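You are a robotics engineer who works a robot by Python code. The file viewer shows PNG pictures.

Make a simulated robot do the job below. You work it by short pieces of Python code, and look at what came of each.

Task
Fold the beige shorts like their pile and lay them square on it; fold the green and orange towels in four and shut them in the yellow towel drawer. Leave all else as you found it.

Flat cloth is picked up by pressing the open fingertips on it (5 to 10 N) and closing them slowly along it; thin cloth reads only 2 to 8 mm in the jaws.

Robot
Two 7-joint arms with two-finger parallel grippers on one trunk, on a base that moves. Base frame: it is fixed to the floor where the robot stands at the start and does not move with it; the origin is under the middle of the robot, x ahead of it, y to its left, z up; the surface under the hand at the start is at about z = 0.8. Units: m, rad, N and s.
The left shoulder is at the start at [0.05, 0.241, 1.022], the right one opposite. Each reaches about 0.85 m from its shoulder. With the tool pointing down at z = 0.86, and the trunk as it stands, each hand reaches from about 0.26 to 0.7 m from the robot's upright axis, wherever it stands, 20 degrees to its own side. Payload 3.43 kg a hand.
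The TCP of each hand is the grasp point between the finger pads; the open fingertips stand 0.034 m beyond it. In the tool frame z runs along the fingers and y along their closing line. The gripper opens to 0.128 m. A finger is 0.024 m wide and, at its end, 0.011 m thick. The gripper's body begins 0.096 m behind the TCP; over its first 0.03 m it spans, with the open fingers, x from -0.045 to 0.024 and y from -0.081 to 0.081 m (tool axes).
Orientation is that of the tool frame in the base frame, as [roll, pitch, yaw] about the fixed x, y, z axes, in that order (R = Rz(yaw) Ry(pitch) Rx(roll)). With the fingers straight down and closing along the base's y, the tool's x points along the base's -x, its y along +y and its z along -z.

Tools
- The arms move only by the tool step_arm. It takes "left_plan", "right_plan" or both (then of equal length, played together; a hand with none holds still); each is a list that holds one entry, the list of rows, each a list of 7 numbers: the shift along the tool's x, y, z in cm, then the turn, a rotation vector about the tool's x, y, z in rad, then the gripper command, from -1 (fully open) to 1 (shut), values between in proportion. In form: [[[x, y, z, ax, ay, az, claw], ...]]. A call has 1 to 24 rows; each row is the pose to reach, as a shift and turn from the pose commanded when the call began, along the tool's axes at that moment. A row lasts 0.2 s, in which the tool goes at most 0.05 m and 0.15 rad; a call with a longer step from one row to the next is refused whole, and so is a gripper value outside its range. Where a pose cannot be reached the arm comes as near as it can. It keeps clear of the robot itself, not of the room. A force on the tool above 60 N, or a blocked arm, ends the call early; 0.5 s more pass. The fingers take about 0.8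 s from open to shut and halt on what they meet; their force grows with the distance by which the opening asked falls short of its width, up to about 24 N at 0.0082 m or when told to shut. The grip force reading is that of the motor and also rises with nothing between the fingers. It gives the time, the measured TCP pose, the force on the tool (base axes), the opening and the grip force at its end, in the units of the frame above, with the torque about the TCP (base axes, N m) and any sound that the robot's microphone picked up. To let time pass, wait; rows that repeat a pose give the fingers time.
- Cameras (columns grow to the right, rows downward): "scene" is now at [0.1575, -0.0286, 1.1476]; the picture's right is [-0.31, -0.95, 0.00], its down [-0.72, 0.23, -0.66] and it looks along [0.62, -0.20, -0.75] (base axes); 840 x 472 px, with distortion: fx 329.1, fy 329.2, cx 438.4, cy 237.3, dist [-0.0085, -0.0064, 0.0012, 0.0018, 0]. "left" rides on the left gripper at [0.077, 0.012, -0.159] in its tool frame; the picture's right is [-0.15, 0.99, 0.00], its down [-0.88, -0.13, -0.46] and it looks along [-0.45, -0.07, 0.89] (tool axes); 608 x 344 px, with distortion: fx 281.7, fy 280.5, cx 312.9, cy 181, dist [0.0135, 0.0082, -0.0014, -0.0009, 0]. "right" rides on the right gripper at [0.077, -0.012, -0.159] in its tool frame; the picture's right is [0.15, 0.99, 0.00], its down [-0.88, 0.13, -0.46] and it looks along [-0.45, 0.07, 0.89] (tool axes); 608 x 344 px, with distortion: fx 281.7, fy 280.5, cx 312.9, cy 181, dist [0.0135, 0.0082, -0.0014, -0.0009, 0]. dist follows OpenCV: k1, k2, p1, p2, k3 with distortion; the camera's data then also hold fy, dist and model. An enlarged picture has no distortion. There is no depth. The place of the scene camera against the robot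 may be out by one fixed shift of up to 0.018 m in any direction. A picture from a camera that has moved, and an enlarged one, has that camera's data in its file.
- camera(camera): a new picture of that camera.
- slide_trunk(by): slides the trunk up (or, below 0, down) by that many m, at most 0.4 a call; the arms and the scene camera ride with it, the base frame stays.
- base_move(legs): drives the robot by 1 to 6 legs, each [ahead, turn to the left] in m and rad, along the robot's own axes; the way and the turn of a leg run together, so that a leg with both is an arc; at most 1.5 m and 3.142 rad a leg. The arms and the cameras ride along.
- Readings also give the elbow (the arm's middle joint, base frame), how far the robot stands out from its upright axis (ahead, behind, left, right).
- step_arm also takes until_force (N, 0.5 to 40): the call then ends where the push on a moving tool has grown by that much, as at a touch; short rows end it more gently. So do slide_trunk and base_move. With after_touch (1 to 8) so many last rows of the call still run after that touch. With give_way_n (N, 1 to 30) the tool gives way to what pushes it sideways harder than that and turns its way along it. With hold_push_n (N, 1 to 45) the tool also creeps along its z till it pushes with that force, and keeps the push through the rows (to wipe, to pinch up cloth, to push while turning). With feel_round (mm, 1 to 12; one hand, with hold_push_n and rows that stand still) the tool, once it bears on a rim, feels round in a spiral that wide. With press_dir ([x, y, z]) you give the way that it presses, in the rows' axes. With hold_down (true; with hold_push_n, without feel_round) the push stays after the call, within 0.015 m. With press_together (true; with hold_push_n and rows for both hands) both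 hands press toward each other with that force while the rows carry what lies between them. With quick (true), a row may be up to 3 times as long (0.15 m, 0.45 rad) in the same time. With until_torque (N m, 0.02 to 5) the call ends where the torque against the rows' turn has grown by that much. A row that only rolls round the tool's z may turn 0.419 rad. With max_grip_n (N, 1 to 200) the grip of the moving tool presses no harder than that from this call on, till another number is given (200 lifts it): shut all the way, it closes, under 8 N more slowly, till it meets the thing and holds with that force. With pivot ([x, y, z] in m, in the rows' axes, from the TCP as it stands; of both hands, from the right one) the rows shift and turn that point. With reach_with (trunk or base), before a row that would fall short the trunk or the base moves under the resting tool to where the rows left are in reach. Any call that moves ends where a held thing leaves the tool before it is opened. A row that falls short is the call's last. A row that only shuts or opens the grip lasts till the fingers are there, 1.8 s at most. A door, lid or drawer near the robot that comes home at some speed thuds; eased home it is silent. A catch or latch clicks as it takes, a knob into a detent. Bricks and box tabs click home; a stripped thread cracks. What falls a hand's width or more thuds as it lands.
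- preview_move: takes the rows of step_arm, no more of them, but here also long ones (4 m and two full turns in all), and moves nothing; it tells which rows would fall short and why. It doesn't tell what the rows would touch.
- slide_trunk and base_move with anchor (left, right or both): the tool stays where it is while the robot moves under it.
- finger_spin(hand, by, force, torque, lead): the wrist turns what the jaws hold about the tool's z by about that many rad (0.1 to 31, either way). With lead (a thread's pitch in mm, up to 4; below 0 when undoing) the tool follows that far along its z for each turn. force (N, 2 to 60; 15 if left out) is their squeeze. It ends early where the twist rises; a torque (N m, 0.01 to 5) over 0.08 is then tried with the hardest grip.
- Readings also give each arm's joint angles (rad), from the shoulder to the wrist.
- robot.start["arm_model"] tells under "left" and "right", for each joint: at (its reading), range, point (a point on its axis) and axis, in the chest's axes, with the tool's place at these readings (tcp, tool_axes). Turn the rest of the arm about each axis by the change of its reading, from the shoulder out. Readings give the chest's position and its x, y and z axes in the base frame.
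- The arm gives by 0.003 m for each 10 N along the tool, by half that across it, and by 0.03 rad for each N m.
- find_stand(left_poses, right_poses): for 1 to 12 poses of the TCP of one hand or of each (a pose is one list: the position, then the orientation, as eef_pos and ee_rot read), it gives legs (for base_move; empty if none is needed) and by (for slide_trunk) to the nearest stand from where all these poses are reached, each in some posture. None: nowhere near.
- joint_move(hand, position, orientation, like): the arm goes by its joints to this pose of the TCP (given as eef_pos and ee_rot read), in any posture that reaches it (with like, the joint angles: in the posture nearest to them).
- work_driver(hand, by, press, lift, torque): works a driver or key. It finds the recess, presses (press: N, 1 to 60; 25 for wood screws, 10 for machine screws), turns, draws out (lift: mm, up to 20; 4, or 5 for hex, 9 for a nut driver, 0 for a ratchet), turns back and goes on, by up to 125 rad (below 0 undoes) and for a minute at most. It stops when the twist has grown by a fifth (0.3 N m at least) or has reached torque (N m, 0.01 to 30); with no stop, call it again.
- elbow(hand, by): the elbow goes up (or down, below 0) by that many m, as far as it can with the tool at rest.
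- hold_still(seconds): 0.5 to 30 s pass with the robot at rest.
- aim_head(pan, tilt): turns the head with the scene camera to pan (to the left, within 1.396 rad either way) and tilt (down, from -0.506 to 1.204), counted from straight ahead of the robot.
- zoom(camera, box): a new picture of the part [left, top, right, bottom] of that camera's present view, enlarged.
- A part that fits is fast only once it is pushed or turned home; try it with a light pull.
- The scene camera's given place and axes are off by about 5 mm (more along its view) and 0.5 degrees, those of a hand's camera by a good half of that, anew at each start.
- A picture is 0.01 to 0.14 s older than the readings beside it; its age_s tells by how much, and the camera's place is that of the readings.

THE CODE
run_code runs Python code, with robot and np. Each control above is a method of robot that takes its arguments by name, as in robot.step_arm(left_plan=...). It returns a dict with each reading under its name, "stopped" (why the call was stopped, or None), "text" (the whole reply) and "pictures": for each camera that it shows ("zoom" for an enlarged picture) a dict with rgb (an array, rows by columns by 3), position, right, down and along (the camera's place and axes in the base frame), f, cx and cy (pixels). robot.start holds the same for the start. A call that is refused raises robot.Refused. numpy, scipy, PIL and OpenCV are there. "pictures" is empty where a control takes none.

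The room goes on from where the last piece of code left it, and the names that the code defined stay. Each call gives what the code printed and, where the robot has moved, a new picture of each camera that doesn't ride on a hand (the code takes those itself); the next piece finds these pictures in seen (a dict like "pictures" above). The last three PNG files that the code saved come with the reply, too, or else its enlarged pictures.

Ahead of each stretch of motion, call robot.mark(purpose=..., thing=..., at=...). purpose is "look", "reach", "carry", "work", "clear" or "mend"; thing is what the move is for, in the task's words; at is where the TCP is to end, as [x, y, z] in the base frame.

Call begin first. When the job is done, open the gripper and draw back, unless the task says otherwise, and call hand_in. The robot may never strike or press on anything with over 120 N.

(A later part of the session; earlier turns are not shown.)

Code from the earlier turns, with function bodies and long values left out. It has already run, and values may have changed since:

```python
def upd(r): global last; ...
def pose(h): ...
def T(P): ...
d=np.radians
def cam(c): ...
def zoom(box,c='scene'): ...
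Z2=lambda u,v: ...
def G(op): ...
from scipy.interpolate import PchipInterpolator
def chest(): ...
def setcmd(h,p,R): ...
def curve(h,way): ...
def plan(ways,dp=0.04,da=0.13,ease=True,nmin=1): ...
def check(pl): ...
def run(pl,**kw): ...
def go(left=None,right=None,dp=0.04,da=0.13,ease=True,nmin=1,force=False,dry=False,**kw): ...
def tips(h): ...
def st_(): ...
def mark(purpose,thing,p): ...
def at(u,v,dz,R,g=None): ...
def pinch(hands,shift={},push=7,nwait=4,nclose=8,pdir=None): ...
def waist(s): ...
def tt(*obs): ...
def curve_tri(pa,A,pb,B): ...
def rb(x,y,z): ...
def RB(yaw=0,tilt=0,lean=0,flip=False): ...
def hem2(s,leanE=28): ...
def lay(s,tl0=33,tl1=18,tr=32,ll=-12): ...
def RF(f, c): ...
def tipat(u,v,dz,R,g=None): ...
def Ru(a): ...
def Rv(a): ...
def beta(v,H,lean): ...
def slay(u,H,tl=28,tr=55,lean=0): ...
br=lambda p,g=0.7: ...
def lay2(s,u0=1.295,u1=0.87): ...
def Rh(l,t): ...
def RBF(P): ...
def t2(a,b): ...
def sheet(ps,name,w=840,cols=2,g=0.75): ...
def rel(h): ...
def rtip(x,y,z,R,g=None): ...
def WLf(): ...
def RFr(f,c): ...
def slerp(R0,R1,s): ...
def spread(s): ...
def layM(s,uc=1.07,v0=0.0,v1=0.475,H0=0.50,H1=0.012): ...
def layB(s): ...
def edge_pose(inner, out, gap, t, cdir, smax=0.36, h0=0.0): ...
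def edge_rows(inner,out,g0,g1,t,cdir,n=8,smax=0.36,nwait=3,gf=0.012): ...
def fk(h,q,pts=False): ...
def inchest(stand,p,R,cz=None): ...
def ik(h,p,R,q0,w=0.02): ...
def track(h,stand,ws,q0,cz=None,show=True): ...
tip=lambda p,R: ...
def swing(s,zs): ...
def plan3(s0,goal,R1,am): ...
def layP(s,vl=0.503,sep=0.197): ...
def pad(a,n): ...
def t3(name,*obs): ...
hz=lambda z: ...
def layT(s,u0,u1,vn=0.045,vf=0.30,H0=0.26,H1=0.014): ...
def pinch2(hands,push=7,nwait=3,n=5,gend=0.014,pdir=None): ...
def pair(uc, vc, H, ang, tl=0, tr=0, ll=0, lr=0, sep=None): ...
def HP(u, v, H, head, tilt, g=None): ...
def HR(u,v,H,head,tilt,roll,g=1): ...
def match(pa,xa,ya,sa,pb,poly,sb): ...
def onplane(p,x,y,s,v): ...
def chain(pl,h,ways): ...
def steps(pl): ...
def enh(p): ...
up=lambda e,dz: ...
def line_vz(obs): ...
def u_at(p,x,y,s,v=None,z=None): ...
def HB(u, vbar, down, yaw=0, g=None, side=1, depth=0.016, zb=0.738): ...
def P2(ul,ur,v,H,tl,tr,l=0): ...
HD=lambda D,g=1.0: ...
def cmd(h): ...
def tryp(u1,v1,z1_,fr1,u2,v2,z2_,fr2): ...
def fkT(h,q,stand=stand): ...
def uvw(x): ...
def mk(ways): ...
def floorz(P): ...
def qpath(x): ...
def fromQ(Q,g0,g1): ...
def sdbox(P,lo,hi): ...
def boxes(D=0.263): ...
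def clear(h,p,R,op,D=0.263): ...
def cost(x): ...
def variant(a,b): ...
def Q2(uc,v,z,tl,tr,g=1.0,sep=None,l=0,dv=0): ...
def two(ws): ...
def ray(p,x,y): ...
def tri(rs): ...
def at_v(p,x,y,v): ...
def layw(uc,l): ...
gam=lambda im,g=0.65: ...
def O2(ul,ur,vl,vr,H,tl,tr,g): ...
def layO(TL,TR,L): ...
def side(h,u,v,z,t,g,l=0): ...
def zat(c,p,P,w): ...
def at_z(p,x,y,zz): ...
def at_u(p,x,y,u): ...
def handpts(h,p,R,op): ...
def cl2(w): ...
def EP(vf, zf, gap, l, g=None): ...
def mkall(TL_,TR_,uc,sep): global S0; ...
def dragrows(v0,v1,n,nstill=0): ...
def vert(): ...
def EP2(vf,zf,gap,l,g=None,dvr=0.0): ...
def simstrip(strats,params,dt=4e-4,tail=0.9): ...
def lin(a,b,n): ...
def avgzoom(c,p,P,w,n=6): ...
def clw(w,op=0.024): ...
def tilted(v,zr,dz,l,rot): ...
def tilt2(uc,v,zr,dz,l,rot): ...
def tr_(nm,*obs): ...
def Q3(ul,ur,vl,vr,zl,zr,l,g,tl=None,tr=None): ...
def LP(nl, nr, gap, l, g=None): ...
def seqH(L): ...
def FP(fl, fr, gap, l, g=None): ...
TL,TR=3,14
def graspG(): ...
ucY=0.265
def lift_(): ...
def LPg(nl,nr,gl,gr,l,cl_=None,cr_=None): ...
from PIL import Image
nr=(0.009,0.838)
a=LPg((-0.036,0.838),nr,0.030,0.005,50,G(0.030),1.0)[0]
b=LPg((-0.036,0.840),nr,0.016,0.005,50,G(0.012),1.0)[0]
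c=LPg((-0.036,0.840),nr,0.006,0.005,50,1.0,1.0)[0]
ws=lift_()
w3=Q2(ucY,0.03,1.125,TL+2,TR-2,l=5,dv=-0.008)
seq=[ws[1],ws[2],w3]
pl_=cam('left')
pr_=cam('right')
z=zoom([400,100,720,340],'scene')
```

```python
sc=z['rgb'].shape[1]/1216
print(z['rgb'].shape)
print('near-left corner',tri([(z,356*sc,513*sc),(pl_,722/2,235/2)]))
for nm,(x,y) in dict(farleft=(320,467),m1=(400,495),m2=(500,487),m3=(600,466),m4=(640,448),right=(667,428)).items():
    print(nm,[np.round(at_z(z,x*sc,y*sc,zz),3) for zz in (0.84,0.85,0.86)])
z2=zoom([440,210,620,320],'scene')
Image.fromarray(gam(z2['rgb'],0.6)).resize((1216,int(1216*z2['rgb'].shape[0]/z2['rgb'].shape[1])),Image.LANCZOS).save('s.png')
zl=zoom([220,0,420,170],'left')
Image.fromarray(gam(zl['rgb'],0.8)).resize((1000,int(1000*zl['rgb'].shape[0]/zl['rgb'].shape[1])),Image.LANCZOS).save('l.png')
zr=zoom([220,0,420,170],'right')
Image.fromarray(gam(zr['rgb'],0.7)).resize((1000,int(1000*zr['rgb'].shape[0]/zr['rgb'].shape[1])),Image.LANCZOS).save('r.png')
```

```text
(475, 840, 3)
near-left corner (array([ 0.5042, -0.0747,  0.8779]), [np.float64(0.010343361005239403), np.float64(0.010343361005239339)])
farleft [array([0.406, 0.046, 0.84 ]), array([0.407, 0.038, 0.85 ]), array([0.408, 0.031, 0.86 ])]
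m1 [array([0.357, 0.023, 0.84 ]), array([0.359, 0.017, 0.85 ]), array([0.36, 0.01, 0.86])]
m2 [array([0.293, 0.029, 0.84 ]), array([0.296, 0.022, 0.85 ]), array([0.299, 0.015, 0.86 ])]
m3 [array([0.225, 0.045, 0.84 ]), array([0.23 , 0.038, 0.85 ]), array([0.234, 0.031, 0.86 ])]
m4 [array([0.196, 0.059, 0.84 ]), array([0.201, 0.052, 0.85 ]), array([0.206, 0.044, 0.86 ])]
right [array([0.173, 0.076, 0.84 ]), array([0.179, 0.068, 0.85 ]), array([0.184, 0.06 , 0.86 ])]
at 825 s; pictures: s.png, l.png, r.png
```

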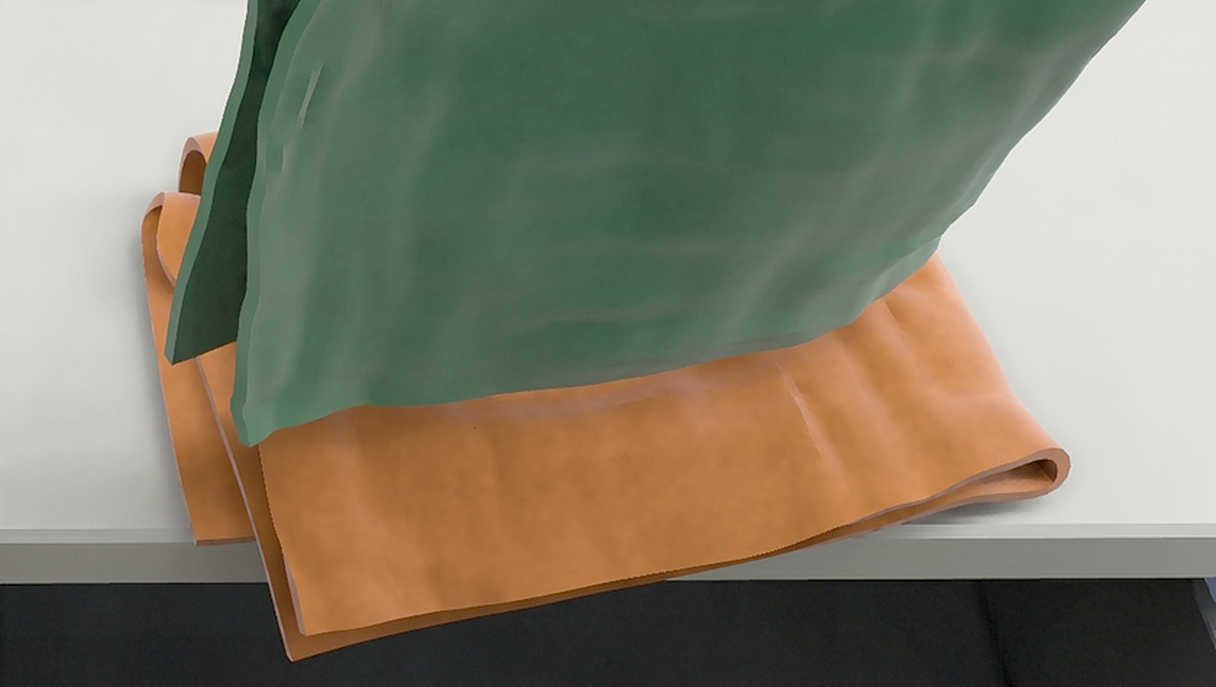

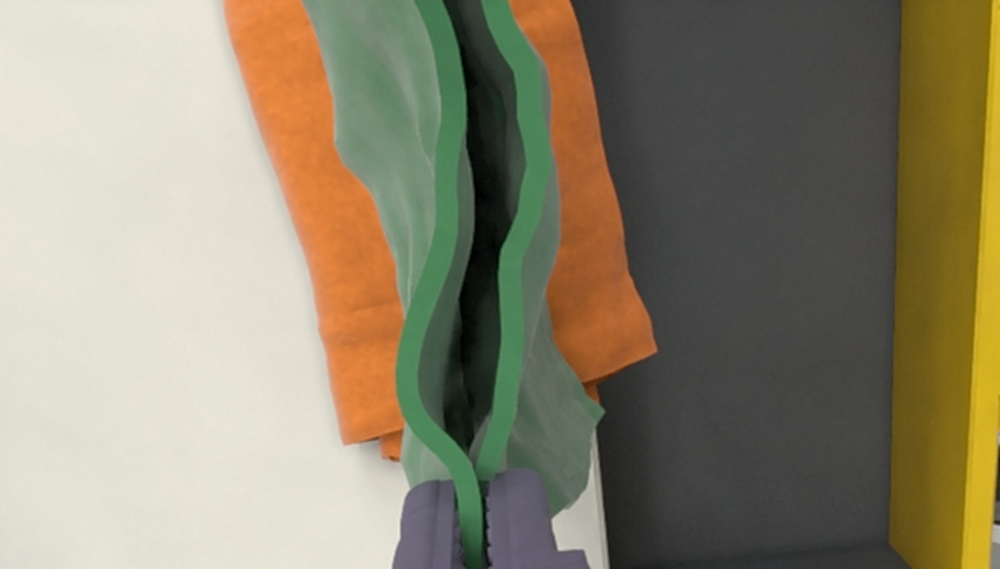

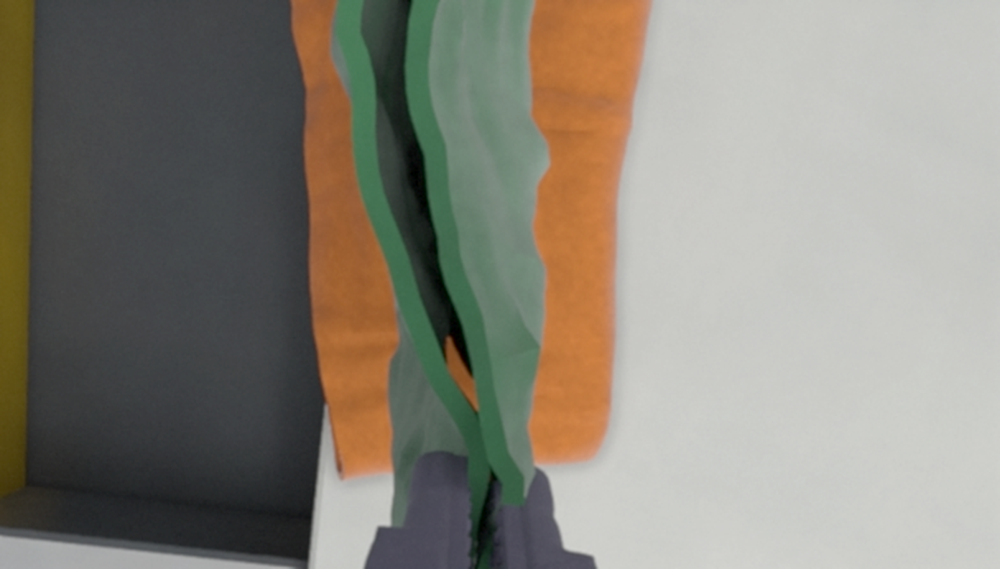

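```python
print('tips',T(tip(*pose('left'))),T(tip(*pose('right'))))
sl=zl['rgb'].shape[1]/1000;sr=zr['rgb'].shape[1]/1000
print('left cam',T(zl['position']),'right cam',T(zr['position']))
for nm,(x,y) in dict(a=(300,0),b=(335,135),c=(375,200),d_=(395,265),e=(402,470),nearc=(605,410),n2=(560,335),n3=(560,230),n4=(545,70),farc=(560,512)).items():
    print('L',nm,[np.round(at_z(zl,x*sl,y*sl,zz),3) for zz in (0.85,0.87,0.95)])
for nm,(x,y) in dict(a=(530,0),b=(530,115),c=(548,160),d_=(545,280),e=(540,350),f=(525,470),n1=(397,310),n2=(388,380),n3=(392,520)).items():
    print('R',nm,[np.round(at_z(zr,x*sr,y*sr,zz),3) for zz in (0.85,0.87,0.95)])
s2=z2['rgb'].shape[1]/1216
t_=tri([(z2,250*s2,446*s2),(zl,605*sl,410*sl)]);print(T(t_[0]),t_[1])
t_=tri([(z2,172*s2,364*s2),(zl,560*sl,512*sl)]);print(T(t_[0]),t_[1])
t_=tri([(z2,938*s2,250*s2),(zl,335*sl,135*sl)]);print(T(t_[0]),t_[1])
t_=tri([(z2,938*s2,250*s2),(zr,540*sr,350*sr)]);print(T(t_[0]),t_[1])
t_=tri([(zr,548*sr,160*sr),(zl,335*sl,135*sl)]);print(T(t_[0]),t_[1])
```

```text
tips [0.3487 0.0223 1.1249] [0.1813 0.0388 1.1244]
left cam [ 0.2893 -0.0065  1.3223] right cam [0.2137 0.0096 1.3245]
L a [array([0.19 , 0.106, 0.85 ]), array([0.194, 0.102, 0.87 ]), array([0.211, 0.083, 0.95 ])]
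L b [array([0.244, 0.102, 0.85 ]), array([0.246, 0.097, 0.87 ]), array([0.254, 0.079, 0.95 ])]
L c [array([0.273, 0.088, 0.85 ]), array([0.274, 0.084, 0.87 ]), array([0.277, 0.068, 0.95 ])]
L d_ [array([0.303, 0.084, 0.85 ]), array([0.302, 0.08 , 0.87 ]), array([0.3  , 0.065, 0.95 ])]
L e [array([0.402, 0.098, 0.85 ]), array([0.397, 0.094, 0.87 ]), array([0.378, 0.076, 0.95 ])]
L nearc [array([ 0.384, -0.008,  0.85 ]), array([ 0.38 , -0.008,  0.87 ]), array([ 0.364, -0.008,  0.95 ])]
L n2 [array([0.345, 0.01 , 0.85 ]), array([0.343, 0.009, 0.87 ]), array([0.333, 0.006, 0.95 ])]
L n3 [array([0.298, 0.005, 0.85 ]), array([0.298, 0.004, 0.87 ]), array([0.296, 0.002, 0.95 ])]
L n4 [array([0.233, 0.004, 0.85 ]), array([0.235, 0.004, 0.87 ]), array([0.245, 0.002, 0.95 ])]
L farc [array([0.433, 0.02 , 0.85 ]), array([0.427, 0.018, 0.87 ]), array([0.403, 0.014, 0.95 ])]
R a [array([0.364, 0.072, 0.85 ]), array([0.357, 0.069, 0.87 ]), array([0.332, 0.059, 0.95 ])]
R b [array([0.318, 0.079, 0.85 ]), array([0.313, 0.076, 0.87 ]), array([0.296, 0.064, 0.95 ])]
R c [array([0.301, 0.09 , 0.85 ]), array([0.297, 0.087, 0.87 ]), array([0.282, 0.073, 0.95 ])]
R d_ [array([0.248, 0.097, 0.85 ]), array([0.247, 0.094, 0.87 ]), array([0.241, 0.079, 0.95 ])]
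R e [array([0.216, 0.1  , 0.85 ]), array([0.216, 0.096, 0.87 ]), array([0.215, 0.081, 0.95 ])]
R f [array([0.156, 0.102, 0.85 ]), array([0.159, 0.098, 0.87 ]), array([0.168, 0.083, 0.95 ])]
R n1 [array([0.224, 0.029, 0.85 ]), array([0.224, 0.028, 0.87 ]), array([0.222, 0.025, 0.95 ])]
R n2 [array([0.191, 0.028, 0.85 ]), array([0.192, 0.027, 0.87 ]), array([0.196, 0.024, 0.95 ])]
R n3 [array([0.123, 0.038, 0.85 ]), array([0.127, 0.037, 0.87 ]), array([0.142, 0.032, 0.95 ])]
[ 0.3849 -0.0069  0.857 ] [np.float64(0.0028950924733153155), np.float64(0.002895092473315298)]
[0.4163 0.0133 0.8784] [np.float64(0.009158913176950754), np.float64(0.009158913176950952)]
[0.2185 0.0717 0.8758] [np.float64(0.03674910784879979), np.float64(0.036749107848799895)]
[0.1974 0.0811 0.8565] [np.float64(0.02529413953246325), np.float64(0.0252941395324631)]
[0.2634 0.0556 1.0526] [np.float64(0.00027595338492301485), np.float64(0.000275953384923001)]
at 825 s; pictures: none, as the robot has not moved
```

```python
ws=lift_()
seq=[Q2(ucY,-0.06,1.115,TL+3,TR-3,l=-5),Q2(ucY,-0.135,1.0,6,11,l=-20)]
mark('carry','green towel',seq[-1][0][0])
go(*two(seq),dp=0.025,dry=True)
r=go(*two(seq),dp=0.025)
r=upd(robot.hold_still(seconds=0.5))
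st_()
def shot(fn,c,box,g=0.7,w=1216):
    z=zoom(box,c);Image.fromarray(gam(z['rgb'],g)).resize((w,int(w*z['rgb'].shape[0]/z['rgb'].shape[1])),Image.LANCZOS).save(fn);z['sc']=z['rgb'].shape[1]/w;return z
zl2=shot('l.png','left',[150,0,470,200]);zr2=shot('r.png','right',[150,0,470,200]);zs2=shot('s.png','scene',[400,200,760,472])
```

```text
10 rows: every row is in reach
t 828.4 stand [ 0.4458 -0.463   0.0044] chest z 1.2118
  left tip [ 0.3561 -0.1353  0.9988] F [-0.1, -0.6, -1.2] open 0.0052 ff 24.1 q [1.555, 0.014, -1.426, 1.45, -1.241, 1.653, -0.077]
  right tip [ 0.1694 -0.1351  0.9977] F [0.2, -1.6, 0.3] open 0.0049 ff 23.7 q [1.492, 1.126, -1.354, 1.939, -1.154, 1.803, -0.646]
at 829 s; pictures: scene, l.png, r.png, s.png
```

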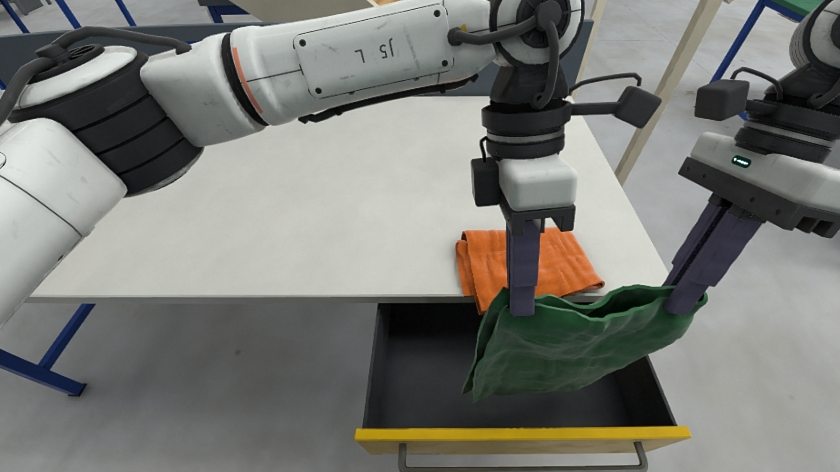

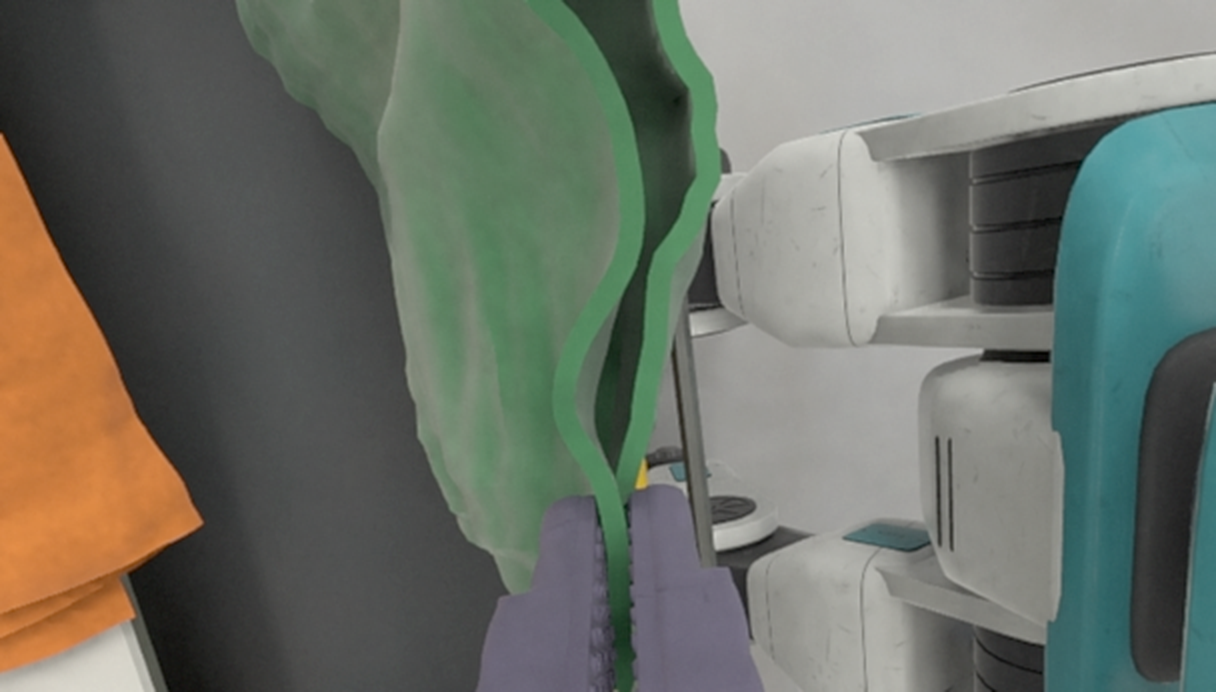

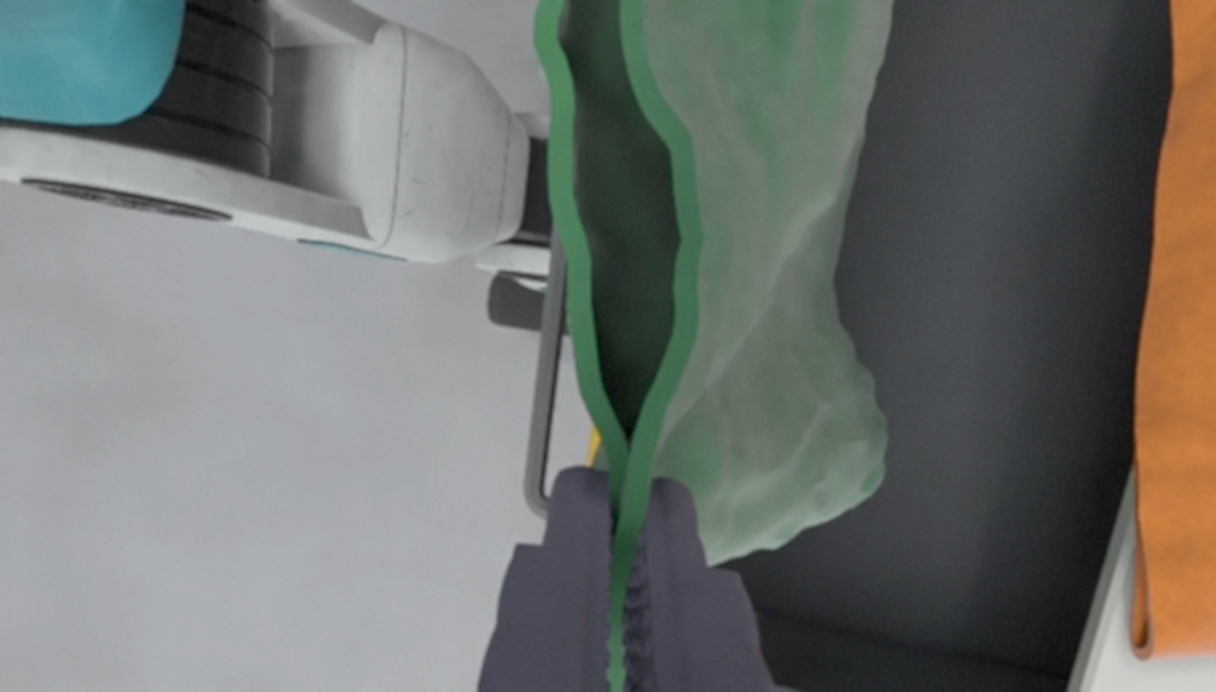

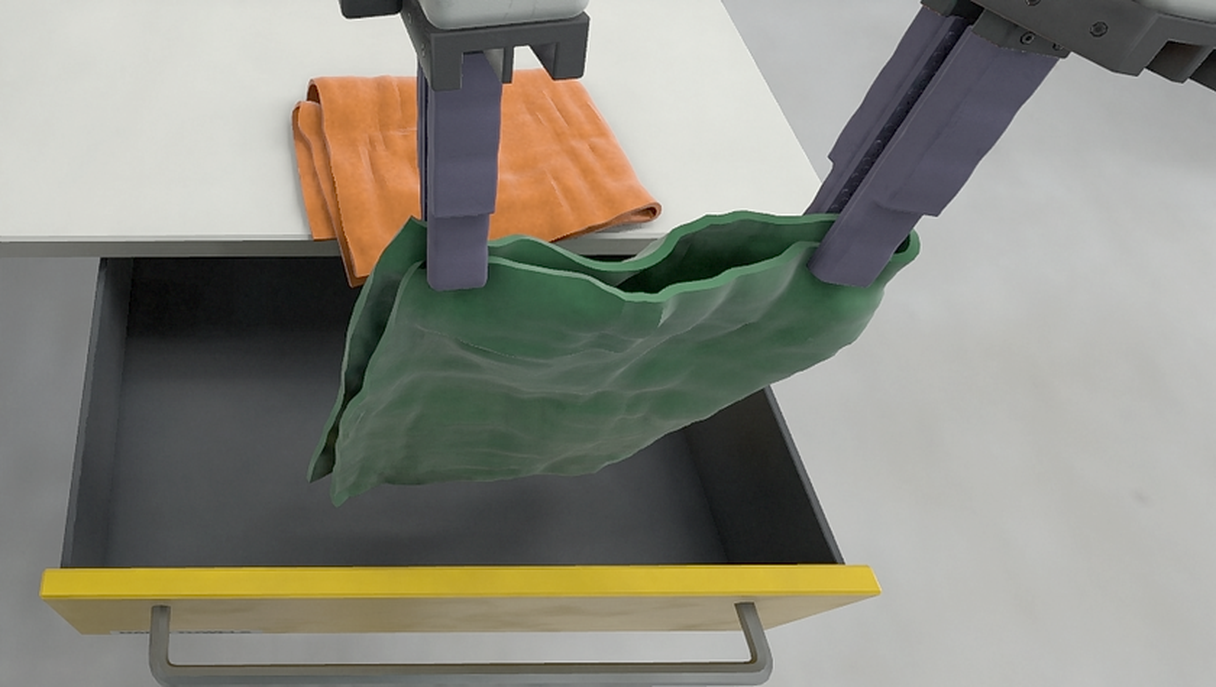

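```python
print('tips',T(tip(*pose('left'))),T(tip(*pose('right'))))
print('left cam',T(zl2['position']),'right cam',T(zr2['position']))
def pz(p,x,y,zs): return [np.round(at_z(p,x*p['sc'],y*p['sc'],zz),3) for zz in zs]
for q in [(237,10),(285,90),(350,150),(380,190),(405,350),(420,440),(465,535),(510,592)]: print('L',q,pz(zl2,*q,(0.73,0.75,0.85)))
for q in [(890,0),(862,130),(836,260),(850,335),(875,380),(886,430),(880,490),(780,545),(710,565)]: print('R',q,pz(zr2,*q,(0.73,0.75,0.85)))
for q in [(310,482),(338,505),(380,485),(450,485),(530,475),(595,470),(650,445),(700,420),(770,385)]: print('S',q,pz(zs2,*q,(0.72,0.73,0.75)))
print(T(zs2['position']))
```

```text
tips [ 0.3487 -0.135   0.9995] [ 0.1812 -0.1343  0.9998]
left cam [ 0.2919 -0.0762  1.1912] right cam [ 0.2172 -0.0742  1.1923]
L (237, 10) [array([ 0.187, -0.096,  0.73 ]), array([ 0.192, -0.095,  0.75 ]), array([ 0.214, -0.091,  0.85 ])]
L (285, 90) [array([ 0.216, -0.106,  0.73 ]), array([ 0.219, -0.105,  0.75 ]), array([ 0.236, -0.099,  0.85 ])]
L (350, 150) [array([ 0.24 , -0.127,  0.73 ]), array([ 0.242, -0.124,  0.75 ]), array([ 0.254, -0.114,  0.85 ])]
L (380, 190) [array([ 0.257, -0.135,  0.73 ]), array([ 0.258, -0.133,  0.75 ]), array([ 0.266, -0.12 ,  0.85 ])]
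L (405, 350) [array([ 0.322, -0.132,  0.73 ]), array([ 0.321, -0.129,  0.75 ]), array([ 0.314, -0.117,  0.85 ])]
L (420, 440) [array([ 0.363, -0.13 ,  0.73 ]), array([ 0.36 , -0.127,  0.75 ]), array([ 0.344, -0.116,  0.85 ])]
L (465, 535) [array([ 0.411, -0.141,  0.73 ]), array([ 0.406, -0.138,  0.75 ]), array([ 0.38 , -0.124,  0.85 ])]
L (510, 592) [array([ 0.445, -0.157,  0.73 ]), array([ 0.438, -0.154,  0.75 ]), array([ 0.405, -0.136,  0.85 ])]
R (890, 0) [array([ 0.364, -0.132,  0.73 ]), array([ 0.358, -0.13 ,  0.75 ]), array([ 0.326, -0.117,  0.85 ])]
R (862, 130) [array([ 0.315, -0.134,  0.73 ]), array([ 0.311, -0.131,  0.75 ]), array([ 0.29 , -0.118,  0.85 ])]
R (836, 260) [array([ 0.263, -0.134,  0.73 ]), array([ 0.261, -0.131,  0.75 ]), array([ 0.251, -0.118,  0.85 ])]
R (850, 335) [array([ 0.233, -0.122,  0.73 ]), array([ 0.232, -0.12 ,  0.75 ]), array([ 0.229, -0.109,  0.85 ])]
R (875, 380) [array([ 0.215, -0.107,  0.73 ]), array([ 0.215, -0.106,  0.75 ]), array([ 0.216, -0.098,  0.85 ])]
R (886, 430) [array([ 0.195, -0.098,  0.73 ]), array([ 0.196, -0.097,  0.75 ]), array([ 0.201, -0.092,  0.85 ])]
R (880, 490) [array([ 0.168, -0.095,  0.73 ]), array([ 0.17 , -0.094,  0.75 ]), array([ 0.181, -0.089,  0.85 ])]
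R (780, 545) [array([ 0.134, -0.135,  0.73 ]), array([ 0.138, -0.132,  0.75 ]), array([ 0.156, -0.119,  0.85 ])]
R (710, 565) [array([ 0.118, -0.166,  0.73 ]), array([ 0.122, -0.162,  0.75 ]), array([ 0.144, -0.142,  0.85 ])]
S (310, 482) [array([ 0.405, -0.148,  0.72 ]), array([ 0.405, -0.15 ,  0.73 ]), array([ 0.407, -0.156,  0.75 ])]
S (338, 505) [array([ 0.386, -0.162,  0.72 ]), array([ 0.387, -0.165,  0.73 ]), array([ 0.389, -0.17 ,  0.75 ])]
S (380, 485) [array([ 0.356, -0.15 ,  0.72 ]), array([ 0.358, -0.152,  0.73 ]), array([ 0.36 , -0.158,  0.75 ])]
S (450, 485) [array([ 0.307, -0.15 ,  0.72 ]), array([ 0.31 , -0.153,  0.73 ]), array([ 0.314, -0.158,  0.75 ])]
S (530, 475) [array([ 0.25 , -0.144,  0.72 ]), array([ 0.254, -0.147,  0.73 ]), array([ 0.26 , -0.152,  0.75 ])]
S (595, 470) [array([ 0.204, -0.141,  0.72 ]), array([ 0.208, -0.144,  0.73 ]), array([ 0.216, -0.149,  0.75 ])]
S (650, 445) [array([ 0.16 , -0.124,  0.72 ]), array([ 0.165, -0.127,  0.73 ]), array([ 0.174, -0.133,  0.75 ])]
S (700, 420) [array([ 0.118, -0.107,  0.72 ]), array([ 0.123, -0.11 ,  0.73 ]), array([ 0.134, -0.117,  0.75 ])]
S (770, 385) [array([ 0.056, -0.082,  0.72 ]), array([ 0.063, -0.085,  0.73 ]), array([ 0.075, -0.093,  0.75 ])]
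[ 0.4446 -0.3088  1.3286]
at 829 s; pictures: none, as the robot has not moved
```

```python
import time
class Sheet:
    def __init__(s,nu=13,nl=15,Wd=0.24,Ln=0.275,c=0.03,dog=70,band=20,lc=-35):
        s.nu,s.nl=nu,nl;a=np.linspace(0,Wd,nu);b=np.linspace(0,Ln,nl)   # a: from right edge, b: from lower hem
        A,B=np.meshgrid(a,b,indexing='ij');s.uv=np.c_[A.ravel(),B.ravel()];idx=lambda i,j:i*nl+j
        tr=[]
        for i in range(nu-1):
            for j in range(nl-1):
                if (i+j)%2==0: tr+=[(idx(i,j),idx(i+1,j),idx(i,j+1)),(idx(i+1,j),idx(i+1,j+1),idx(i,j+1))]
                else: tr+=[(idx(i,j),idx(i+1,j),idx(i+1,j+1)),(idx(i,j),idx(i+1,j+1),idx(i,j+1))]
        s.tr=np.array(tr);ed={}
        for t in tr:
            for k in range(3): ed.setdefault(tuple(sorted((t[k],t[(k+1)%3]))),[]).append((t[k],t[(k+1)%3],t[(k+2)%3]))
        s.E=np.array(list(ed));s.L0=np.linalg.norm(s.uv[s.E[:,0]]-s.uv[s.E[:,1]],axis=1)
        s.H=np.array([(v[0][2],v[1][2],v[0][0],v[0][1]) for v in ed.values() if len(v)==2])
        ar=Wd*Ln/len(tr);s.m=np.zeros(len(s.uv));np.add.at(s.m,s.tr.ravel(),ar/3)
        le=np.linalg.norm(s.uv[s.H[:,2]]-s.uv[s.H[:,3]],axis=1);s.kb=9.81*c**3*le**2/(2*ar)*1.0
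        h=a[1];dg=np.abs(s.uv[s.E[:,0]]-s.uv[s.E[:,1]]).min(1)>1e-6
        s.ks=np.where(dg,60.,300.)
        # rest shape by a small-slope height field, scaled
        def ramp(x,w): return np.where(x<-w,0,np.where(x>w,x,(x+w)**2/(4*w)))
        w=d(dog)*ramp((0.07-s.uv[:,0]-s.uv[:,1])/1.414,0.015)+d(band)*ramp(0.04-s.uv[:,1],0.015)*np.clip((Wd-s.uv[:,0])/0.06,0,1)+d(lc)*ramp((0.05-(Wd-s.uv[:,0])-s.uv[:,1])/1.414,0.012)
        X=np.c_[s.uv[:,0],w*0.01,s.uv[:,1]];s.th0=s.ang(X)[0]*100
        s.pl=[idx(nu-3,nl-1),idx(nu-2,nl-1)];s.pr=[idx(1,nl-1),idx(2,nl-1)]
    def ang(s,X):
        x1,x2,x3,x4=(X[s.H[:,k]] for k in range(4));E=x4-x3;le=np.linalg.norm(E,axis=1)[:,None]
        N1=np.cross(x1-x3,x1-x4);N2=np.cross(x2-x4,x2-x3);a=N1/(N1*N1).sum(1)[:,None];b=N2/(N2*N2).sum(1)[:,None]
        e=E/le;th=np.arctan2((np.cross(N1,N2)*e).sum(1),(N1*N2).sum(1))
        dot=lambda p:(p*e).sum(1)[:,None]
        return th,(le*a,le*b,dot(x1-x4)*a+dot(x2-x4)*b,-dot(x1-x3)*a-dot(x2-x3)*b)
    def force(s,X,V):
        n=len(X);th,us=s.ang(X);q=(s.kb*(th-s.th0))[:,None]
        D=X[s.E[:,1]]-X[s.E[:,0]];l=np.linalg.norm(D,axis=1);D=D/l[:,None];f=(s.ks*(l-s.L0)+0.01*((V[s.E[:,1]]-V[s.E[:,0]])*D).sum(1))[:,None]*D
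        I=np.r_[s.H.T.ravel(),s.E[:,0],s.E[:,1]];Fv=np.vstack([q*u for u in us]+[f,-f])
        return np.stack([np.bincount(I,Fv[:,k],n) for k in range(3)],1)
    def sim(s,X,V,path,Tt,mu=0.25,zf=0.62,damp=3.,dt=3e-4):
        X=X.copy();V=V.copy();off=np.array([[-0.01,0,0],[0.01,0,0]])
        for k in range(int(Tt/dt)):
            V+=dt*(s.force(X,V)/s.m[:,None]-np.array([0,0,9.81])-damp*V)
            c=X[:,2]+dt*V[:,2]<zf
            if c.any():
                dn=(zf-X[c,2])/dt-V[c,2];V[c,2]+=dn;vt=np.linalg.norm(V[c,:2],axis=1)+1e-9;V[c,:2]*=np.clip(1-mu*dn/vt,0,1)[:,None]
            a,b=path(k*dt);V[s.pl]=(a+off-X[s.pl])/dt;V[s.pr]=(b+off-X[s.pr])/dt;X+=dt*V
        return X,V
t0=time.time()
SH=Sheet();X0=np.c_[SH.uv[:,0]+0.15,np.full(len(SH.uv),-0.135),SH.uv[:,1]+1.0-0.275]
X1,V1=SH.sim(X0,0*X0,lambda t:(np.array([0.36,-0.135,1.0]),np.array([0.18,-0.135,1.0])),0.8,damp=15)
print(time.time()-t0);print(X1[::SH.nl].round(3))
```

```text
0.9640920162200928
[[ 0.161 -0.101  0.735]
 [ 0.177 -0.111  0.731]
 [ 0.194 -0.122  0.727]
 [ 0.21  -0.132  0.724]
 [ 0.23  -0.137  0.723]
 [ 0.25  -0.137  0.722]
 [ 0.27  -0.136  0.722]
 [ 0.29  -0.135  0.722]
 [ 0.31  -0.134  0.723]
 [ 0.33  -0.133  0.723]
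 [ 0.349 -0.138  0.723]
 [ 0.367 -0.146  0.725]
 [ 0.384 -0.157  0.728]]
at 829 s; pictures: none, as the robot has not moved
```

```python
def mkpath(keys):
    ts=np.array([k[0] for k in keys]);L=PchipInterpolator(ts,np.array([k[1] for k in keys]));R=PchipInterpolator(ts,np.array([k[2] for k in keys]))
    tt=np.arange(0,ts[-1]+1.0,3e-4);A=L(np.clip(tt,0,ts[-1]));B=R(np.clip(tt,0,ts[-1]))
    return (lambda t:(A[int(t/3e-4+0.5)],B[int(t/3e-4+0.5)])),ts[-1]
def tuck(S,X):
    Y=X.reshape(S.nu,S.nl,3);return (Y[:,0,1]-Y[:,:7,1].min(1))
def hp(v,z,dz=0,du=0,dv=0):
    hw=np.sqrt(0.09**2-(dz/2)**2-(dv/2)**2);return np.array([0.27+du+hw,v+dv/2,z-dz/2]),np.array([0.27+du-hw,v-dv/2,z+dz/2])
def trial(S,Xs,dz,Tm=1.5,mu=0.25,du=0.0,zs=0.915,damp=3):
    keys=[(0,*hp(-0.135,1.0)),(1.0,*hp(-0.185,zs+dz*0.65,dz)),(1.5,*hp(-0.185,zs+dz*0.65,dz)),(1.5+Tm*0.5,*hp(-0.11,0.84,dz,du/2)),(1.5+Tm,*hp(-0.04,0.76,0,du))]
    p,Tt=mkpath(keys);X,V=S.sim(Xs,0*Xs,p,Tt+0.3,mu=mu,damp=damp);return X
for dz in (0,0.02,0.04,0.06):
    for Tm in (2.0,0.8):
        X=trial(SH,X1,dz,Tm);Y=X.reshape(SH.nu,SH.nl,3)
        print(dz,Tm,'tuck',(tuck(SH,X)*1000).round().astype(int),'hem v',Y[[0,6,12],0,1].round(3),'u',Y[[0,12],0,0].round(3))
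```

```text
0 2.0 tuck [11  7  0  0  0  0  0  0  0  0  0  0  0] hem v [-0.136 -0.194 -0.19 ] u [0.185 0.386]
0 0.8 tuck [0 0 0 0 0 0 0 0 0 0 0 0 0] hem v [-0.18  -0.183 -0.181] u [0.147 0.383]
0.02 2.0 tuck [0 0 0 0 0 0 0 0 0 0 0 0 0] hem v [-0.164 -0.184 -0.199] u [0.124 0.357]
0.02 0.8 tuck [0 0 0 0 0 0 0 0 0 0 0 0 0] hem v [-0.186 -0.2   -0.208] u [0.132 0.365]
0.04 2.0 tuck [0 0 0 0 0 0 0 0 0 0 0 0 0] hem v [-0.129 -0.169 -0.204] u [0.103 0.327]
0.04 0.8 tuck [0 0 0 0 0 0 0 0 0 0 0 0 0] hem v [-0.171 -0.195 -0.211] u [0.121 0.352]
0.06 2.0 tuck [0 0 0 0 0 0 0 0 0 0 0 0 0] hem v [-0.115 -0.167 -0.214] u [0.092 0.306]
0.06 0.8 tuck [0 0 0 0 0 0 0 0 0 0 0 0 0] hem v [-0.137 -0.178 -0.213] u [0.104 0.327]
at 829 s; pictures: none, as the robot has not moved
```

```python
def hang(S):
    X0=np.c_[S.uv[:,0]+0.15,np.full(len(S.uv),-0.135),S.uv[:,1]+1.0-0.275]
    return S.sim(X0,0*X0,lambda t:(np.array([0.36,-0.135,1.0]),np.array([0.18,-0.135,1.0])),0.8,damp=15)[0]
MODS=[]
for kw in (dict(c=0.03,dog=95,band=20),dict(c=0.03,dog=60,band=45),dict(c=0.022,dog=95,band=35)):
    S=Sheet(**kw);Xs=hang(S);MODS.append((S,Xs));print(kw,((Xs[::S.nl,1]+0.135)*1000).round())
    for dz,Tm in ((0,0.8),(0.025,1.6),(0.025,0.8),(0.045,0.8)):
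        X=trial(S,Xs,dz,Tm,du=0.02);Y=X.reshape(S.nu,S.nl,3)
        print('  ',dz,Tm,'tuck',(tuck(S,X)*1000).round().astype(int),'hem v',Y[[0,6,12],0,1].round(3),'u',Y[[0,12],0,0].round(3))
```

```text
{'c': 0.03, 'dog': 95, 'band': 20} [ 40.  28.  15.   2.  -4.  -3.  -2.  -1.   0.   1.  -4. -13. -24.]
   0 0.8 tuck [0 0 0 0 0 0 0 0 0 0 0 0 0] hem v [-0.151 -0.193 -0.193] u [0.227 0.396]
   0.025 1.6 tuck [0 0 0 0 0 0 0 0 0 0 0 0 0] hem v [-0.152 -0.183 -0.208] u [0.134 0.363]
   0.025 0.8 tuck [0 0 0 0 0 0 0 0 0 0 0 0 0] hem v [-0.178 -0.195 -0.209] u [0.15  0.385]
   0.045 0.8 tuck [0 0 0 0 0 0 0 0 0 0 0 0 0] hem v [-0.141 -0.177 -0.207] u [0.131 0.355]
{'c': 0.03, 'dog': 60, 'band': 45} [ 33.  25.  17.   8.   3.   3.   3.   4.   5.   6.  -1. -12. -25.]
   0 0.8 tuck [0 0 0 0 0 0 0 0 0 0 0 0 0] hem v [-0.183 -0.19  -0.189] u [0.161 0.393]
   0.025 1.6 tuck [0 0 0 0 0 0 0 0 0 0 0 0 0] hem v [-0.161 -0.187 -0.202] u [0.137 0.365]
   0.025 0.8 tuck [0 0 0 0 0 0 0 0 0 0 0 0 0] hem v [-0.176 -0.197 -0.205] u [0.145 0.374]
   0.045 0.8 tuck [0 0 0 0 0 0 0 0 0 0 0 0 0] hem v [-0.165 -0.19  -0.203] u [0.139 0.367]
{'c': 0.022, 'dog': 95, 'band': 35} [ 31.  21.  11.   1.  -3.  -2.  -0.   1.   2.   4.  -1. -10. -22.]
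   0 0.8 tuck [14  9  4  0  0  0  0  0  0  0  0  0  0] hem v [-0.125 -0.19  -0.193] u [0.196 0.401]
   0.025 1.6 tuck [0 0 0 0 0 0 0 0 0 0 0 0 0] hem v [-0.116 -0.19  -0.212] u [0.207 0.372]
   0.025 0.8 tuck [0 0 0 0 0 0 0 0 0 0 0 0 0] hem v [-0.114 -0.19  -0.216] u [0.207 0.369]
   0.045 0.8 tuck [0 0 0 0 0 0 0 0 0 0 0 0 0] hem v [-0.106 -0.184 -0.214] u [0.202 0.358]
at 829 s; pictures: none, as the robot has not moved
```

```python
from scipy.signal import lfilter
def rowpath(rows,pre):
    # pre: slow approach keys; rows: 0.2 s apart; second-order lag
    keys=pre+[(pre[-1][0]+0.2*(i+1),*r) for i,r in enumerate(rows)]
    ts=np.array([k[0] for k in keys]);tt=np.arange(0,ts[-1]+1.0,3e-4);out=[]
    for j in (1,2):
        P=np.array([k[j] for k in keys]);A=np.stack([np.interp(tt,ts,P[:,i]) for i in range(3)],1);a=3e-4/0.09
        B=A-A[0]
        for _ in range(2): B=lfilter([a],[1,a-1],B,axis=0)
        out.append(B+A[0])
    return (lambda t:(out[0][int(t/3e-4+0.5)],out[1][int(t/3e-4+0.5)])),ts[-1]
def trial2(S,Xs,st,rows,mu=0.25):
    p,Tt=rowpath(rows,[(0,*hp(-0.135,1.0)),(0.8,*st),(1.4,*st)]);X,V=S.sim(Xs,0*Xs,p,Tt+0.5,mu=mu);Y=X.reshape(S.nu,S.nl,3)
    return 'tuck %s v %s u %s'%((tuck(S,X)*1000).round().astype(int)[:6],Y[[0,6,12],0,1].round(3),Y[[0,12],0,0].round(3))
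S,Xs=MODS[2]
cands={
 'A':(hp(-0.18,0.925,0.025,0,0.02),[hp(-0.145,0.895,0.025,0,0.02),hp(-0.11,0.86,0.025,0,0.015),hp(-0.08,0.825,0.02,0,0.01),hp(-0.055,0.79,0.01),hp(-0.04,0.76)]),
 'B':(hp(-0.18,0.925,0.025,0,0.02),[hp(-0.09,0.86,0.025,0,0.02),hp(-0.055,0.79,0.015,0,0.01),hp(-0.04,0.76)]),
 'C':(hp(-0.18,0.91,0.025,0,0.02),[hp(-0.07,0.87,0.025,0,0.02),hp(-0.04,0.79,0.015,0,0.01),hp(-0.04,0.76)]),
 'D':(hp(-0.18,0.91,0.0,0,0.02),[hp(-0.07,0.85,0.0,0,0.02),hp(-0.04,0.78,0.0,0,0.01),hp(-0.04,0.76)]),
 'E':(hp(-0.18,0.915,0.045,0,0.02),[hp(-0.145,0.89,0.045,0,0.02),hp(-0.10,0.87,0.05,0,0.015),hp(-0.06,0.84,0.05,0,0.01),hp(-0.04,0.80,0.03),hp(-0.04,0.76)]),
 'F':(hp(-0.18,0.915,0.025,0,-0.03),[hp(-0.145,0.89,0.025,0,-0.03),hp(-0.10,0.865,0.025,0,-0.03),hp(-0.06,0.83,0.02,0,-0.02),hp(-0.04,0.795,0.01),hp(-0.04,0.76)]),
}
for k,(st,rows) in cands.items(): print(k,trial2(S,Xs,st,rows))
```

```text
A tuck [1 0 0 0 0 0] v [-0.106 -0.176 -0.187] u [0.194 0.367]
B tuck [14  6  2  0  0  0] v [-0.111 -0.179 -0.187] u [0.18  0.375]
C tuck [2 0 0 0 0 0] v [-0.101 -0.168 -0.177] u [0.198 0.373]
D tuck [0 0 0 0 0 0] v [-0.176 -0.171 -0.164] u [0.156 0.393]
E tuck [0 0 0 0 0 0] v [-0.112 -0.148 -0.181] u [0.11  0.337]
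F tuck [0 0 0 0 0 0] v [-0.08  -0.155 -0.18 ] u [0.189 0.351]
at 829 s; pictures: none, as the robot has not moved
```

```python
import os;print(os.cpu_count())
def trial3(S,Xs,st,rows,dzf=0.0,mu=0.25):
    key=(id(S),tuple(np.r_[st[0],st[1]].round(4)))
    if key not in _c:
        p,Tt=mkpath([(0,*hp(-0.135,1.0)),(0.5,*st)]);_c[key]=S.sim(Xs,0*Xs,p,0.9,mu=mu,damp=15,zf=0)[0]
    p,Tt=rowpath(rows,[(0,*st)]);X,V=S.sim(_c[key],0*Xs,p,Tt+0.4,mu=mu,zf=0.62+dzf);Y=X.reshape(S.nu,S.nl,3)
    wd=np.linalg.norm(Y[0,0]-Y[5,0])/0.1;ok=wd>0.9 and tuck(S,X).max()<0.002
    return ok,Y[[0,6,12],0,1].round(3),Y[0,0,0].round(3)
_c={}
t0=time.time()
cands={
 'D':(hp(-0.18,0.91,0.0,0,0.01),[hp(-0.07,0.85,0.0,0,0.01),hp(-0.04,0.78),hp(-0.04,0.76)]),
 'D2':(hp(-0.18,0.92,0.0,0,0.01),[hp(-0.08,0.83,0.0,0,0.01),hp(-0.04,0.77),hp(-0.04,0.76)]),
 'G':(hp(-0.175,0.92,0.04,0.02,0.02),[hp(-0.155,0.90,0.05,0.02,0.04),hp(-0.13,0.885,0.06,0.02,0.06),hp(-0.10,0.855,0.05,0.02,0.06),hp(-0.07,0.82,0.03,0.02,0.04),hp(-0.05,0.785,0.01,0.02,0.02),hp(-0.04,0.76,0,0.02)]),
}
for k,(st,rows) in cands.items():
    for S,Xs in (MODS[0],MODS[2]):
        print(k,[trial3(S,Xs,st,rows,z_) for z_ in (-0.012,0,0.012)])
print(time.time()-t0)
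```

```text
2
D [(np.False_, array([-0.11 , -0.169, -0.16 ]), np.float64(0.21)), (np.False_, array([-0.146, -0.179, -0.179]), np.float64(0.207)), (np.False_, array([-0.142, -0.185, -0.182]), np.float64(0.215))]
D [(np.False_, array([-0.101, -0.164, -0.161]), np.float64(0.206)), (np.False_, array([-0.125, -0.172, -0.169]), np.float64(0.177)), (np.False_, array([-0.12 , -0.181, -0.178]), np.float64(0.182))]
D2 [(np.False_, array([-0.141, -0.176, -0.174]), np.float64(0.21)), (np.False_, array([-0.149, -0.181, -0.174]), np.float64(0.213)), (np.False_, array([-0.145, -0.192, -0.184]), np.float64(0.217))]
D2 [(np.False_, array([-0.11 , -0.172, -0.17 ]), np.float64(0.188)), (np.False_, array([-0.123, -0.18 , -0.181]), np.float64(0.172)), (np.False_, array([-0.134, -0.162, -0.192]), np.float64(0.158))]
G [(np.True_, array([-0.142, -0.163, -0.178]), np.float64(0.146)), (np.True_, array([-0.152, -0.174, -0.191]), np.float64(0.143)), (np.True_, array([-0.16 , -0.184, -0.202]), np.float64(0.139))]
G [(np.False_, array([-0.096, -0.165, -0.176]), np.float64(0.216)), (np.False_, array([-0.11 , -0.173, -0.185]), np.float64(0.177)), (np.True_, array([-0.158, -0.18 , -0.199]), np.float64(0.141))]
33.77517080307007
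at 829 s; pictures: none, as the robot has not moved
```

```python
S0=0.172;ucT=0.56
def QT(v,z,l,uc=None,dz=0,dv=0,g=1.0,tl=11,tr=6,sep=None):
    uc=ucT if uc is None else uc;sep=S0 if sep is None else sep
    return Q3(uc+sep/2,uc-sep/2,v+dv/2,v-dv/2,z-dz/2,z+dz/2,l,g,tl,tr)
comb=[QT(-0.12,1.05,-15,0.31,tl=7,tr=10),QT(-0.10,1.07,-10,0.44,tl=9,tr=8),QT(-0.075,1.05,-8,0.56,dz=-0.01),QT(-0.02,1.015,-8,dz=-0.02),QT(0.06,0.995,-10,dz=-0.015),QT(0.13,0.945,-10),QT(0.175,0.90,-8)]
back=[QT(0.15,0.88,10),QT(0.08,0.87,30),QT(0.02,0.85,45),QT(-0.015,0.822,50),QT(-0.05,0.83,50),QT(-0.01,0.775,50)]
go(*two(comb),dp=0.03,dry=True)
pl=plan(dict(zip(('left','right'),two(comb+back))),0.047,0.14,False);print(len(pl['left']))
print(check(pl))
```

```text
22 rows: left hand would fall short: row 21, 22 (row 21: the arm is stretched; short by 0.009 m and 0.0 rad; no clear posture reaches the last pose from here; it does with the base 0.1 m ahead and 0.0 to the left; it does with the tool turned by [-0.087, -0.244, 0.052] rad about the base axes; with reach_with the robot looks for a place from which the rows are in reach)
right hand would fall short: row 18, 19, 20, 21, 22 (row 18: the arm is stretched; short by 0.021 m and 0.0 rad; no clear posture reaches the last pose from here; it does with the base 0.3 m ahead and 0.0 to the left and the trunk moved by -0.3; it does with the tool turned by [0.192, -0.471, -0.087] rad about the base axes; with reach_with the robot looks for a place from which the rows are in reach)
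39
left hand would fall short: row 14, 21, 22, 23, 24 (row 14: joint 4 at its end (1 is at the shoulder); short by 0.022 m and 0.017 rad; another posture of the arm reaches the last pose; with reach_with the robot looks for a place from which the rows are in reach)
right hand would fall short: row 12, 13, 14, 15, 16 (row 12: the arm is stretched; short by 0.007 m and 0.0 rad; another posture of the arm reaches the last pose; with reach_with the robot looks for a place from which the rows are in reach)
at 829 s; pictures: scene
```

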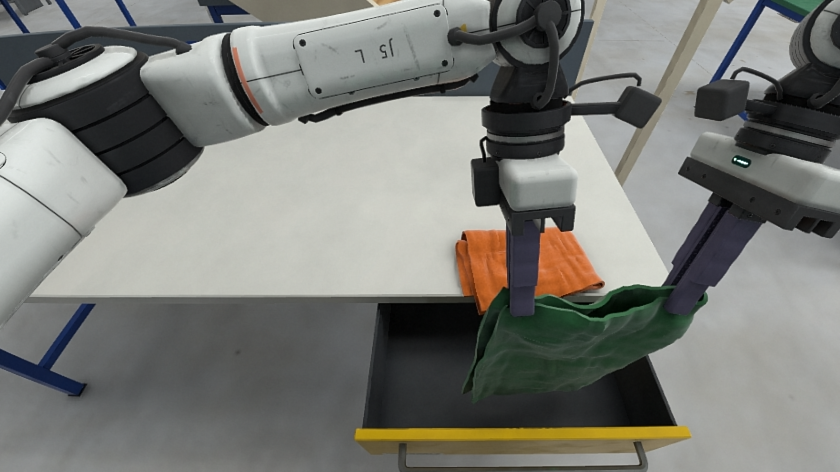

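```python
def prev(ws):
    pl=plan(dict(zip(('left','right'),two(ws))),0.047,0.14,False);return check(pl)[:420]
for ucT,tl_,tr_ in ((0.55,11,6),(0.55,6,11),(0.55,3,14)):
    k=dict(tl=tl_,tr=tr_)
    comb=[QT(-0.12,1.05,-15,0.31,tl=6,tr=11),QT(-0.10,1.07,-10,0.44,**k),QT(-0.075,1.05,-5,dz=-0.01,**k),QT(-0.02,1.015,0,dz=-0.02,**k),QT(0.06,0.995,5,dz=-0.015,**k),QT(0.13,0.945,12,**k),QT(0.175,0.90,18,**k)]
    print(tl_,tr_,'comb',prev(comb))
    for le in (50,42):
        back=[QT(0.15,0.88,22,**k),QT(0.08,0.87,30,**k),QT(0.02,0.85,le-5,**k),QT(-0.015,0.822,le,**k),QT(-0.05,0.83,le,**k),QT(-0.01,0.775,le,**k)]
        print('   ',le,prev(comb+back))
```

```text
11 6 comb every row is in reach
    50 left hand would fall short: row 21, 22, 23, 24 (row 21: joint 5 at its end (1 is at the shoulder); short by 0.044 m and 0.105 rad; another posture of the arm reaches the last pose; with reach_with the robot looks for a place from which the rows are in reach)
    42 left hand would fall short: row 21, 22, 23, 24 (row 21: joint 5 at its end (1 is at the shoulder); short by 0.007 m and 0.017 rad; another posture of the arm reaches the last pose; with reach_with the robot looks for a place from which the rows are in reach)
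6 11 comb every row is in reach
    50 left hand would fall short: row 21, 22, 23, 24 (row 21: joint 5 at its end (1 is at the shoulder); short by 0.047 m and 0.122 rad; another posture of the arm reaches the last pose; with reach_with the robot looks for a place from which the rows are in reach)
    42 left hand would fall short: row 21, 22, 23, 24 (row 21: joint 5 at its end (1 is at the shoulder); short by 0.011 m and 0.017 rad; another posture of the arm reaches the last pose; with reach_with the robot looks for a place from which the rows are in reach)
3 14 comb every row is in reach
    50 left hand would fall short: row 21, 22, 23, 24 (row 21: joint 5 at its end (1 is at the shoulder); short by 0.047 m and 0.122 rad; another posture of the arm reaches the last pose; with reach_with the robot looks for a place from which the rows are in reach)
right hand would fall short: row 24 (row 24: joint 3, 5 at its end (1 is at the shoulder); short by 0.024 m and 0.017 rad; another posture of the arm reaches the
    42 left hand would fall short: row 21, 22, 23, 24 (row 21: joint 5 at its end (1 is at the shoulder); short by 0.011 m and 0.017 rad; another posture of the arm reaches the last pose; with reach_with the robot looks for a place from which the rows are in reach)
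at 829 s; pictures: scene
```

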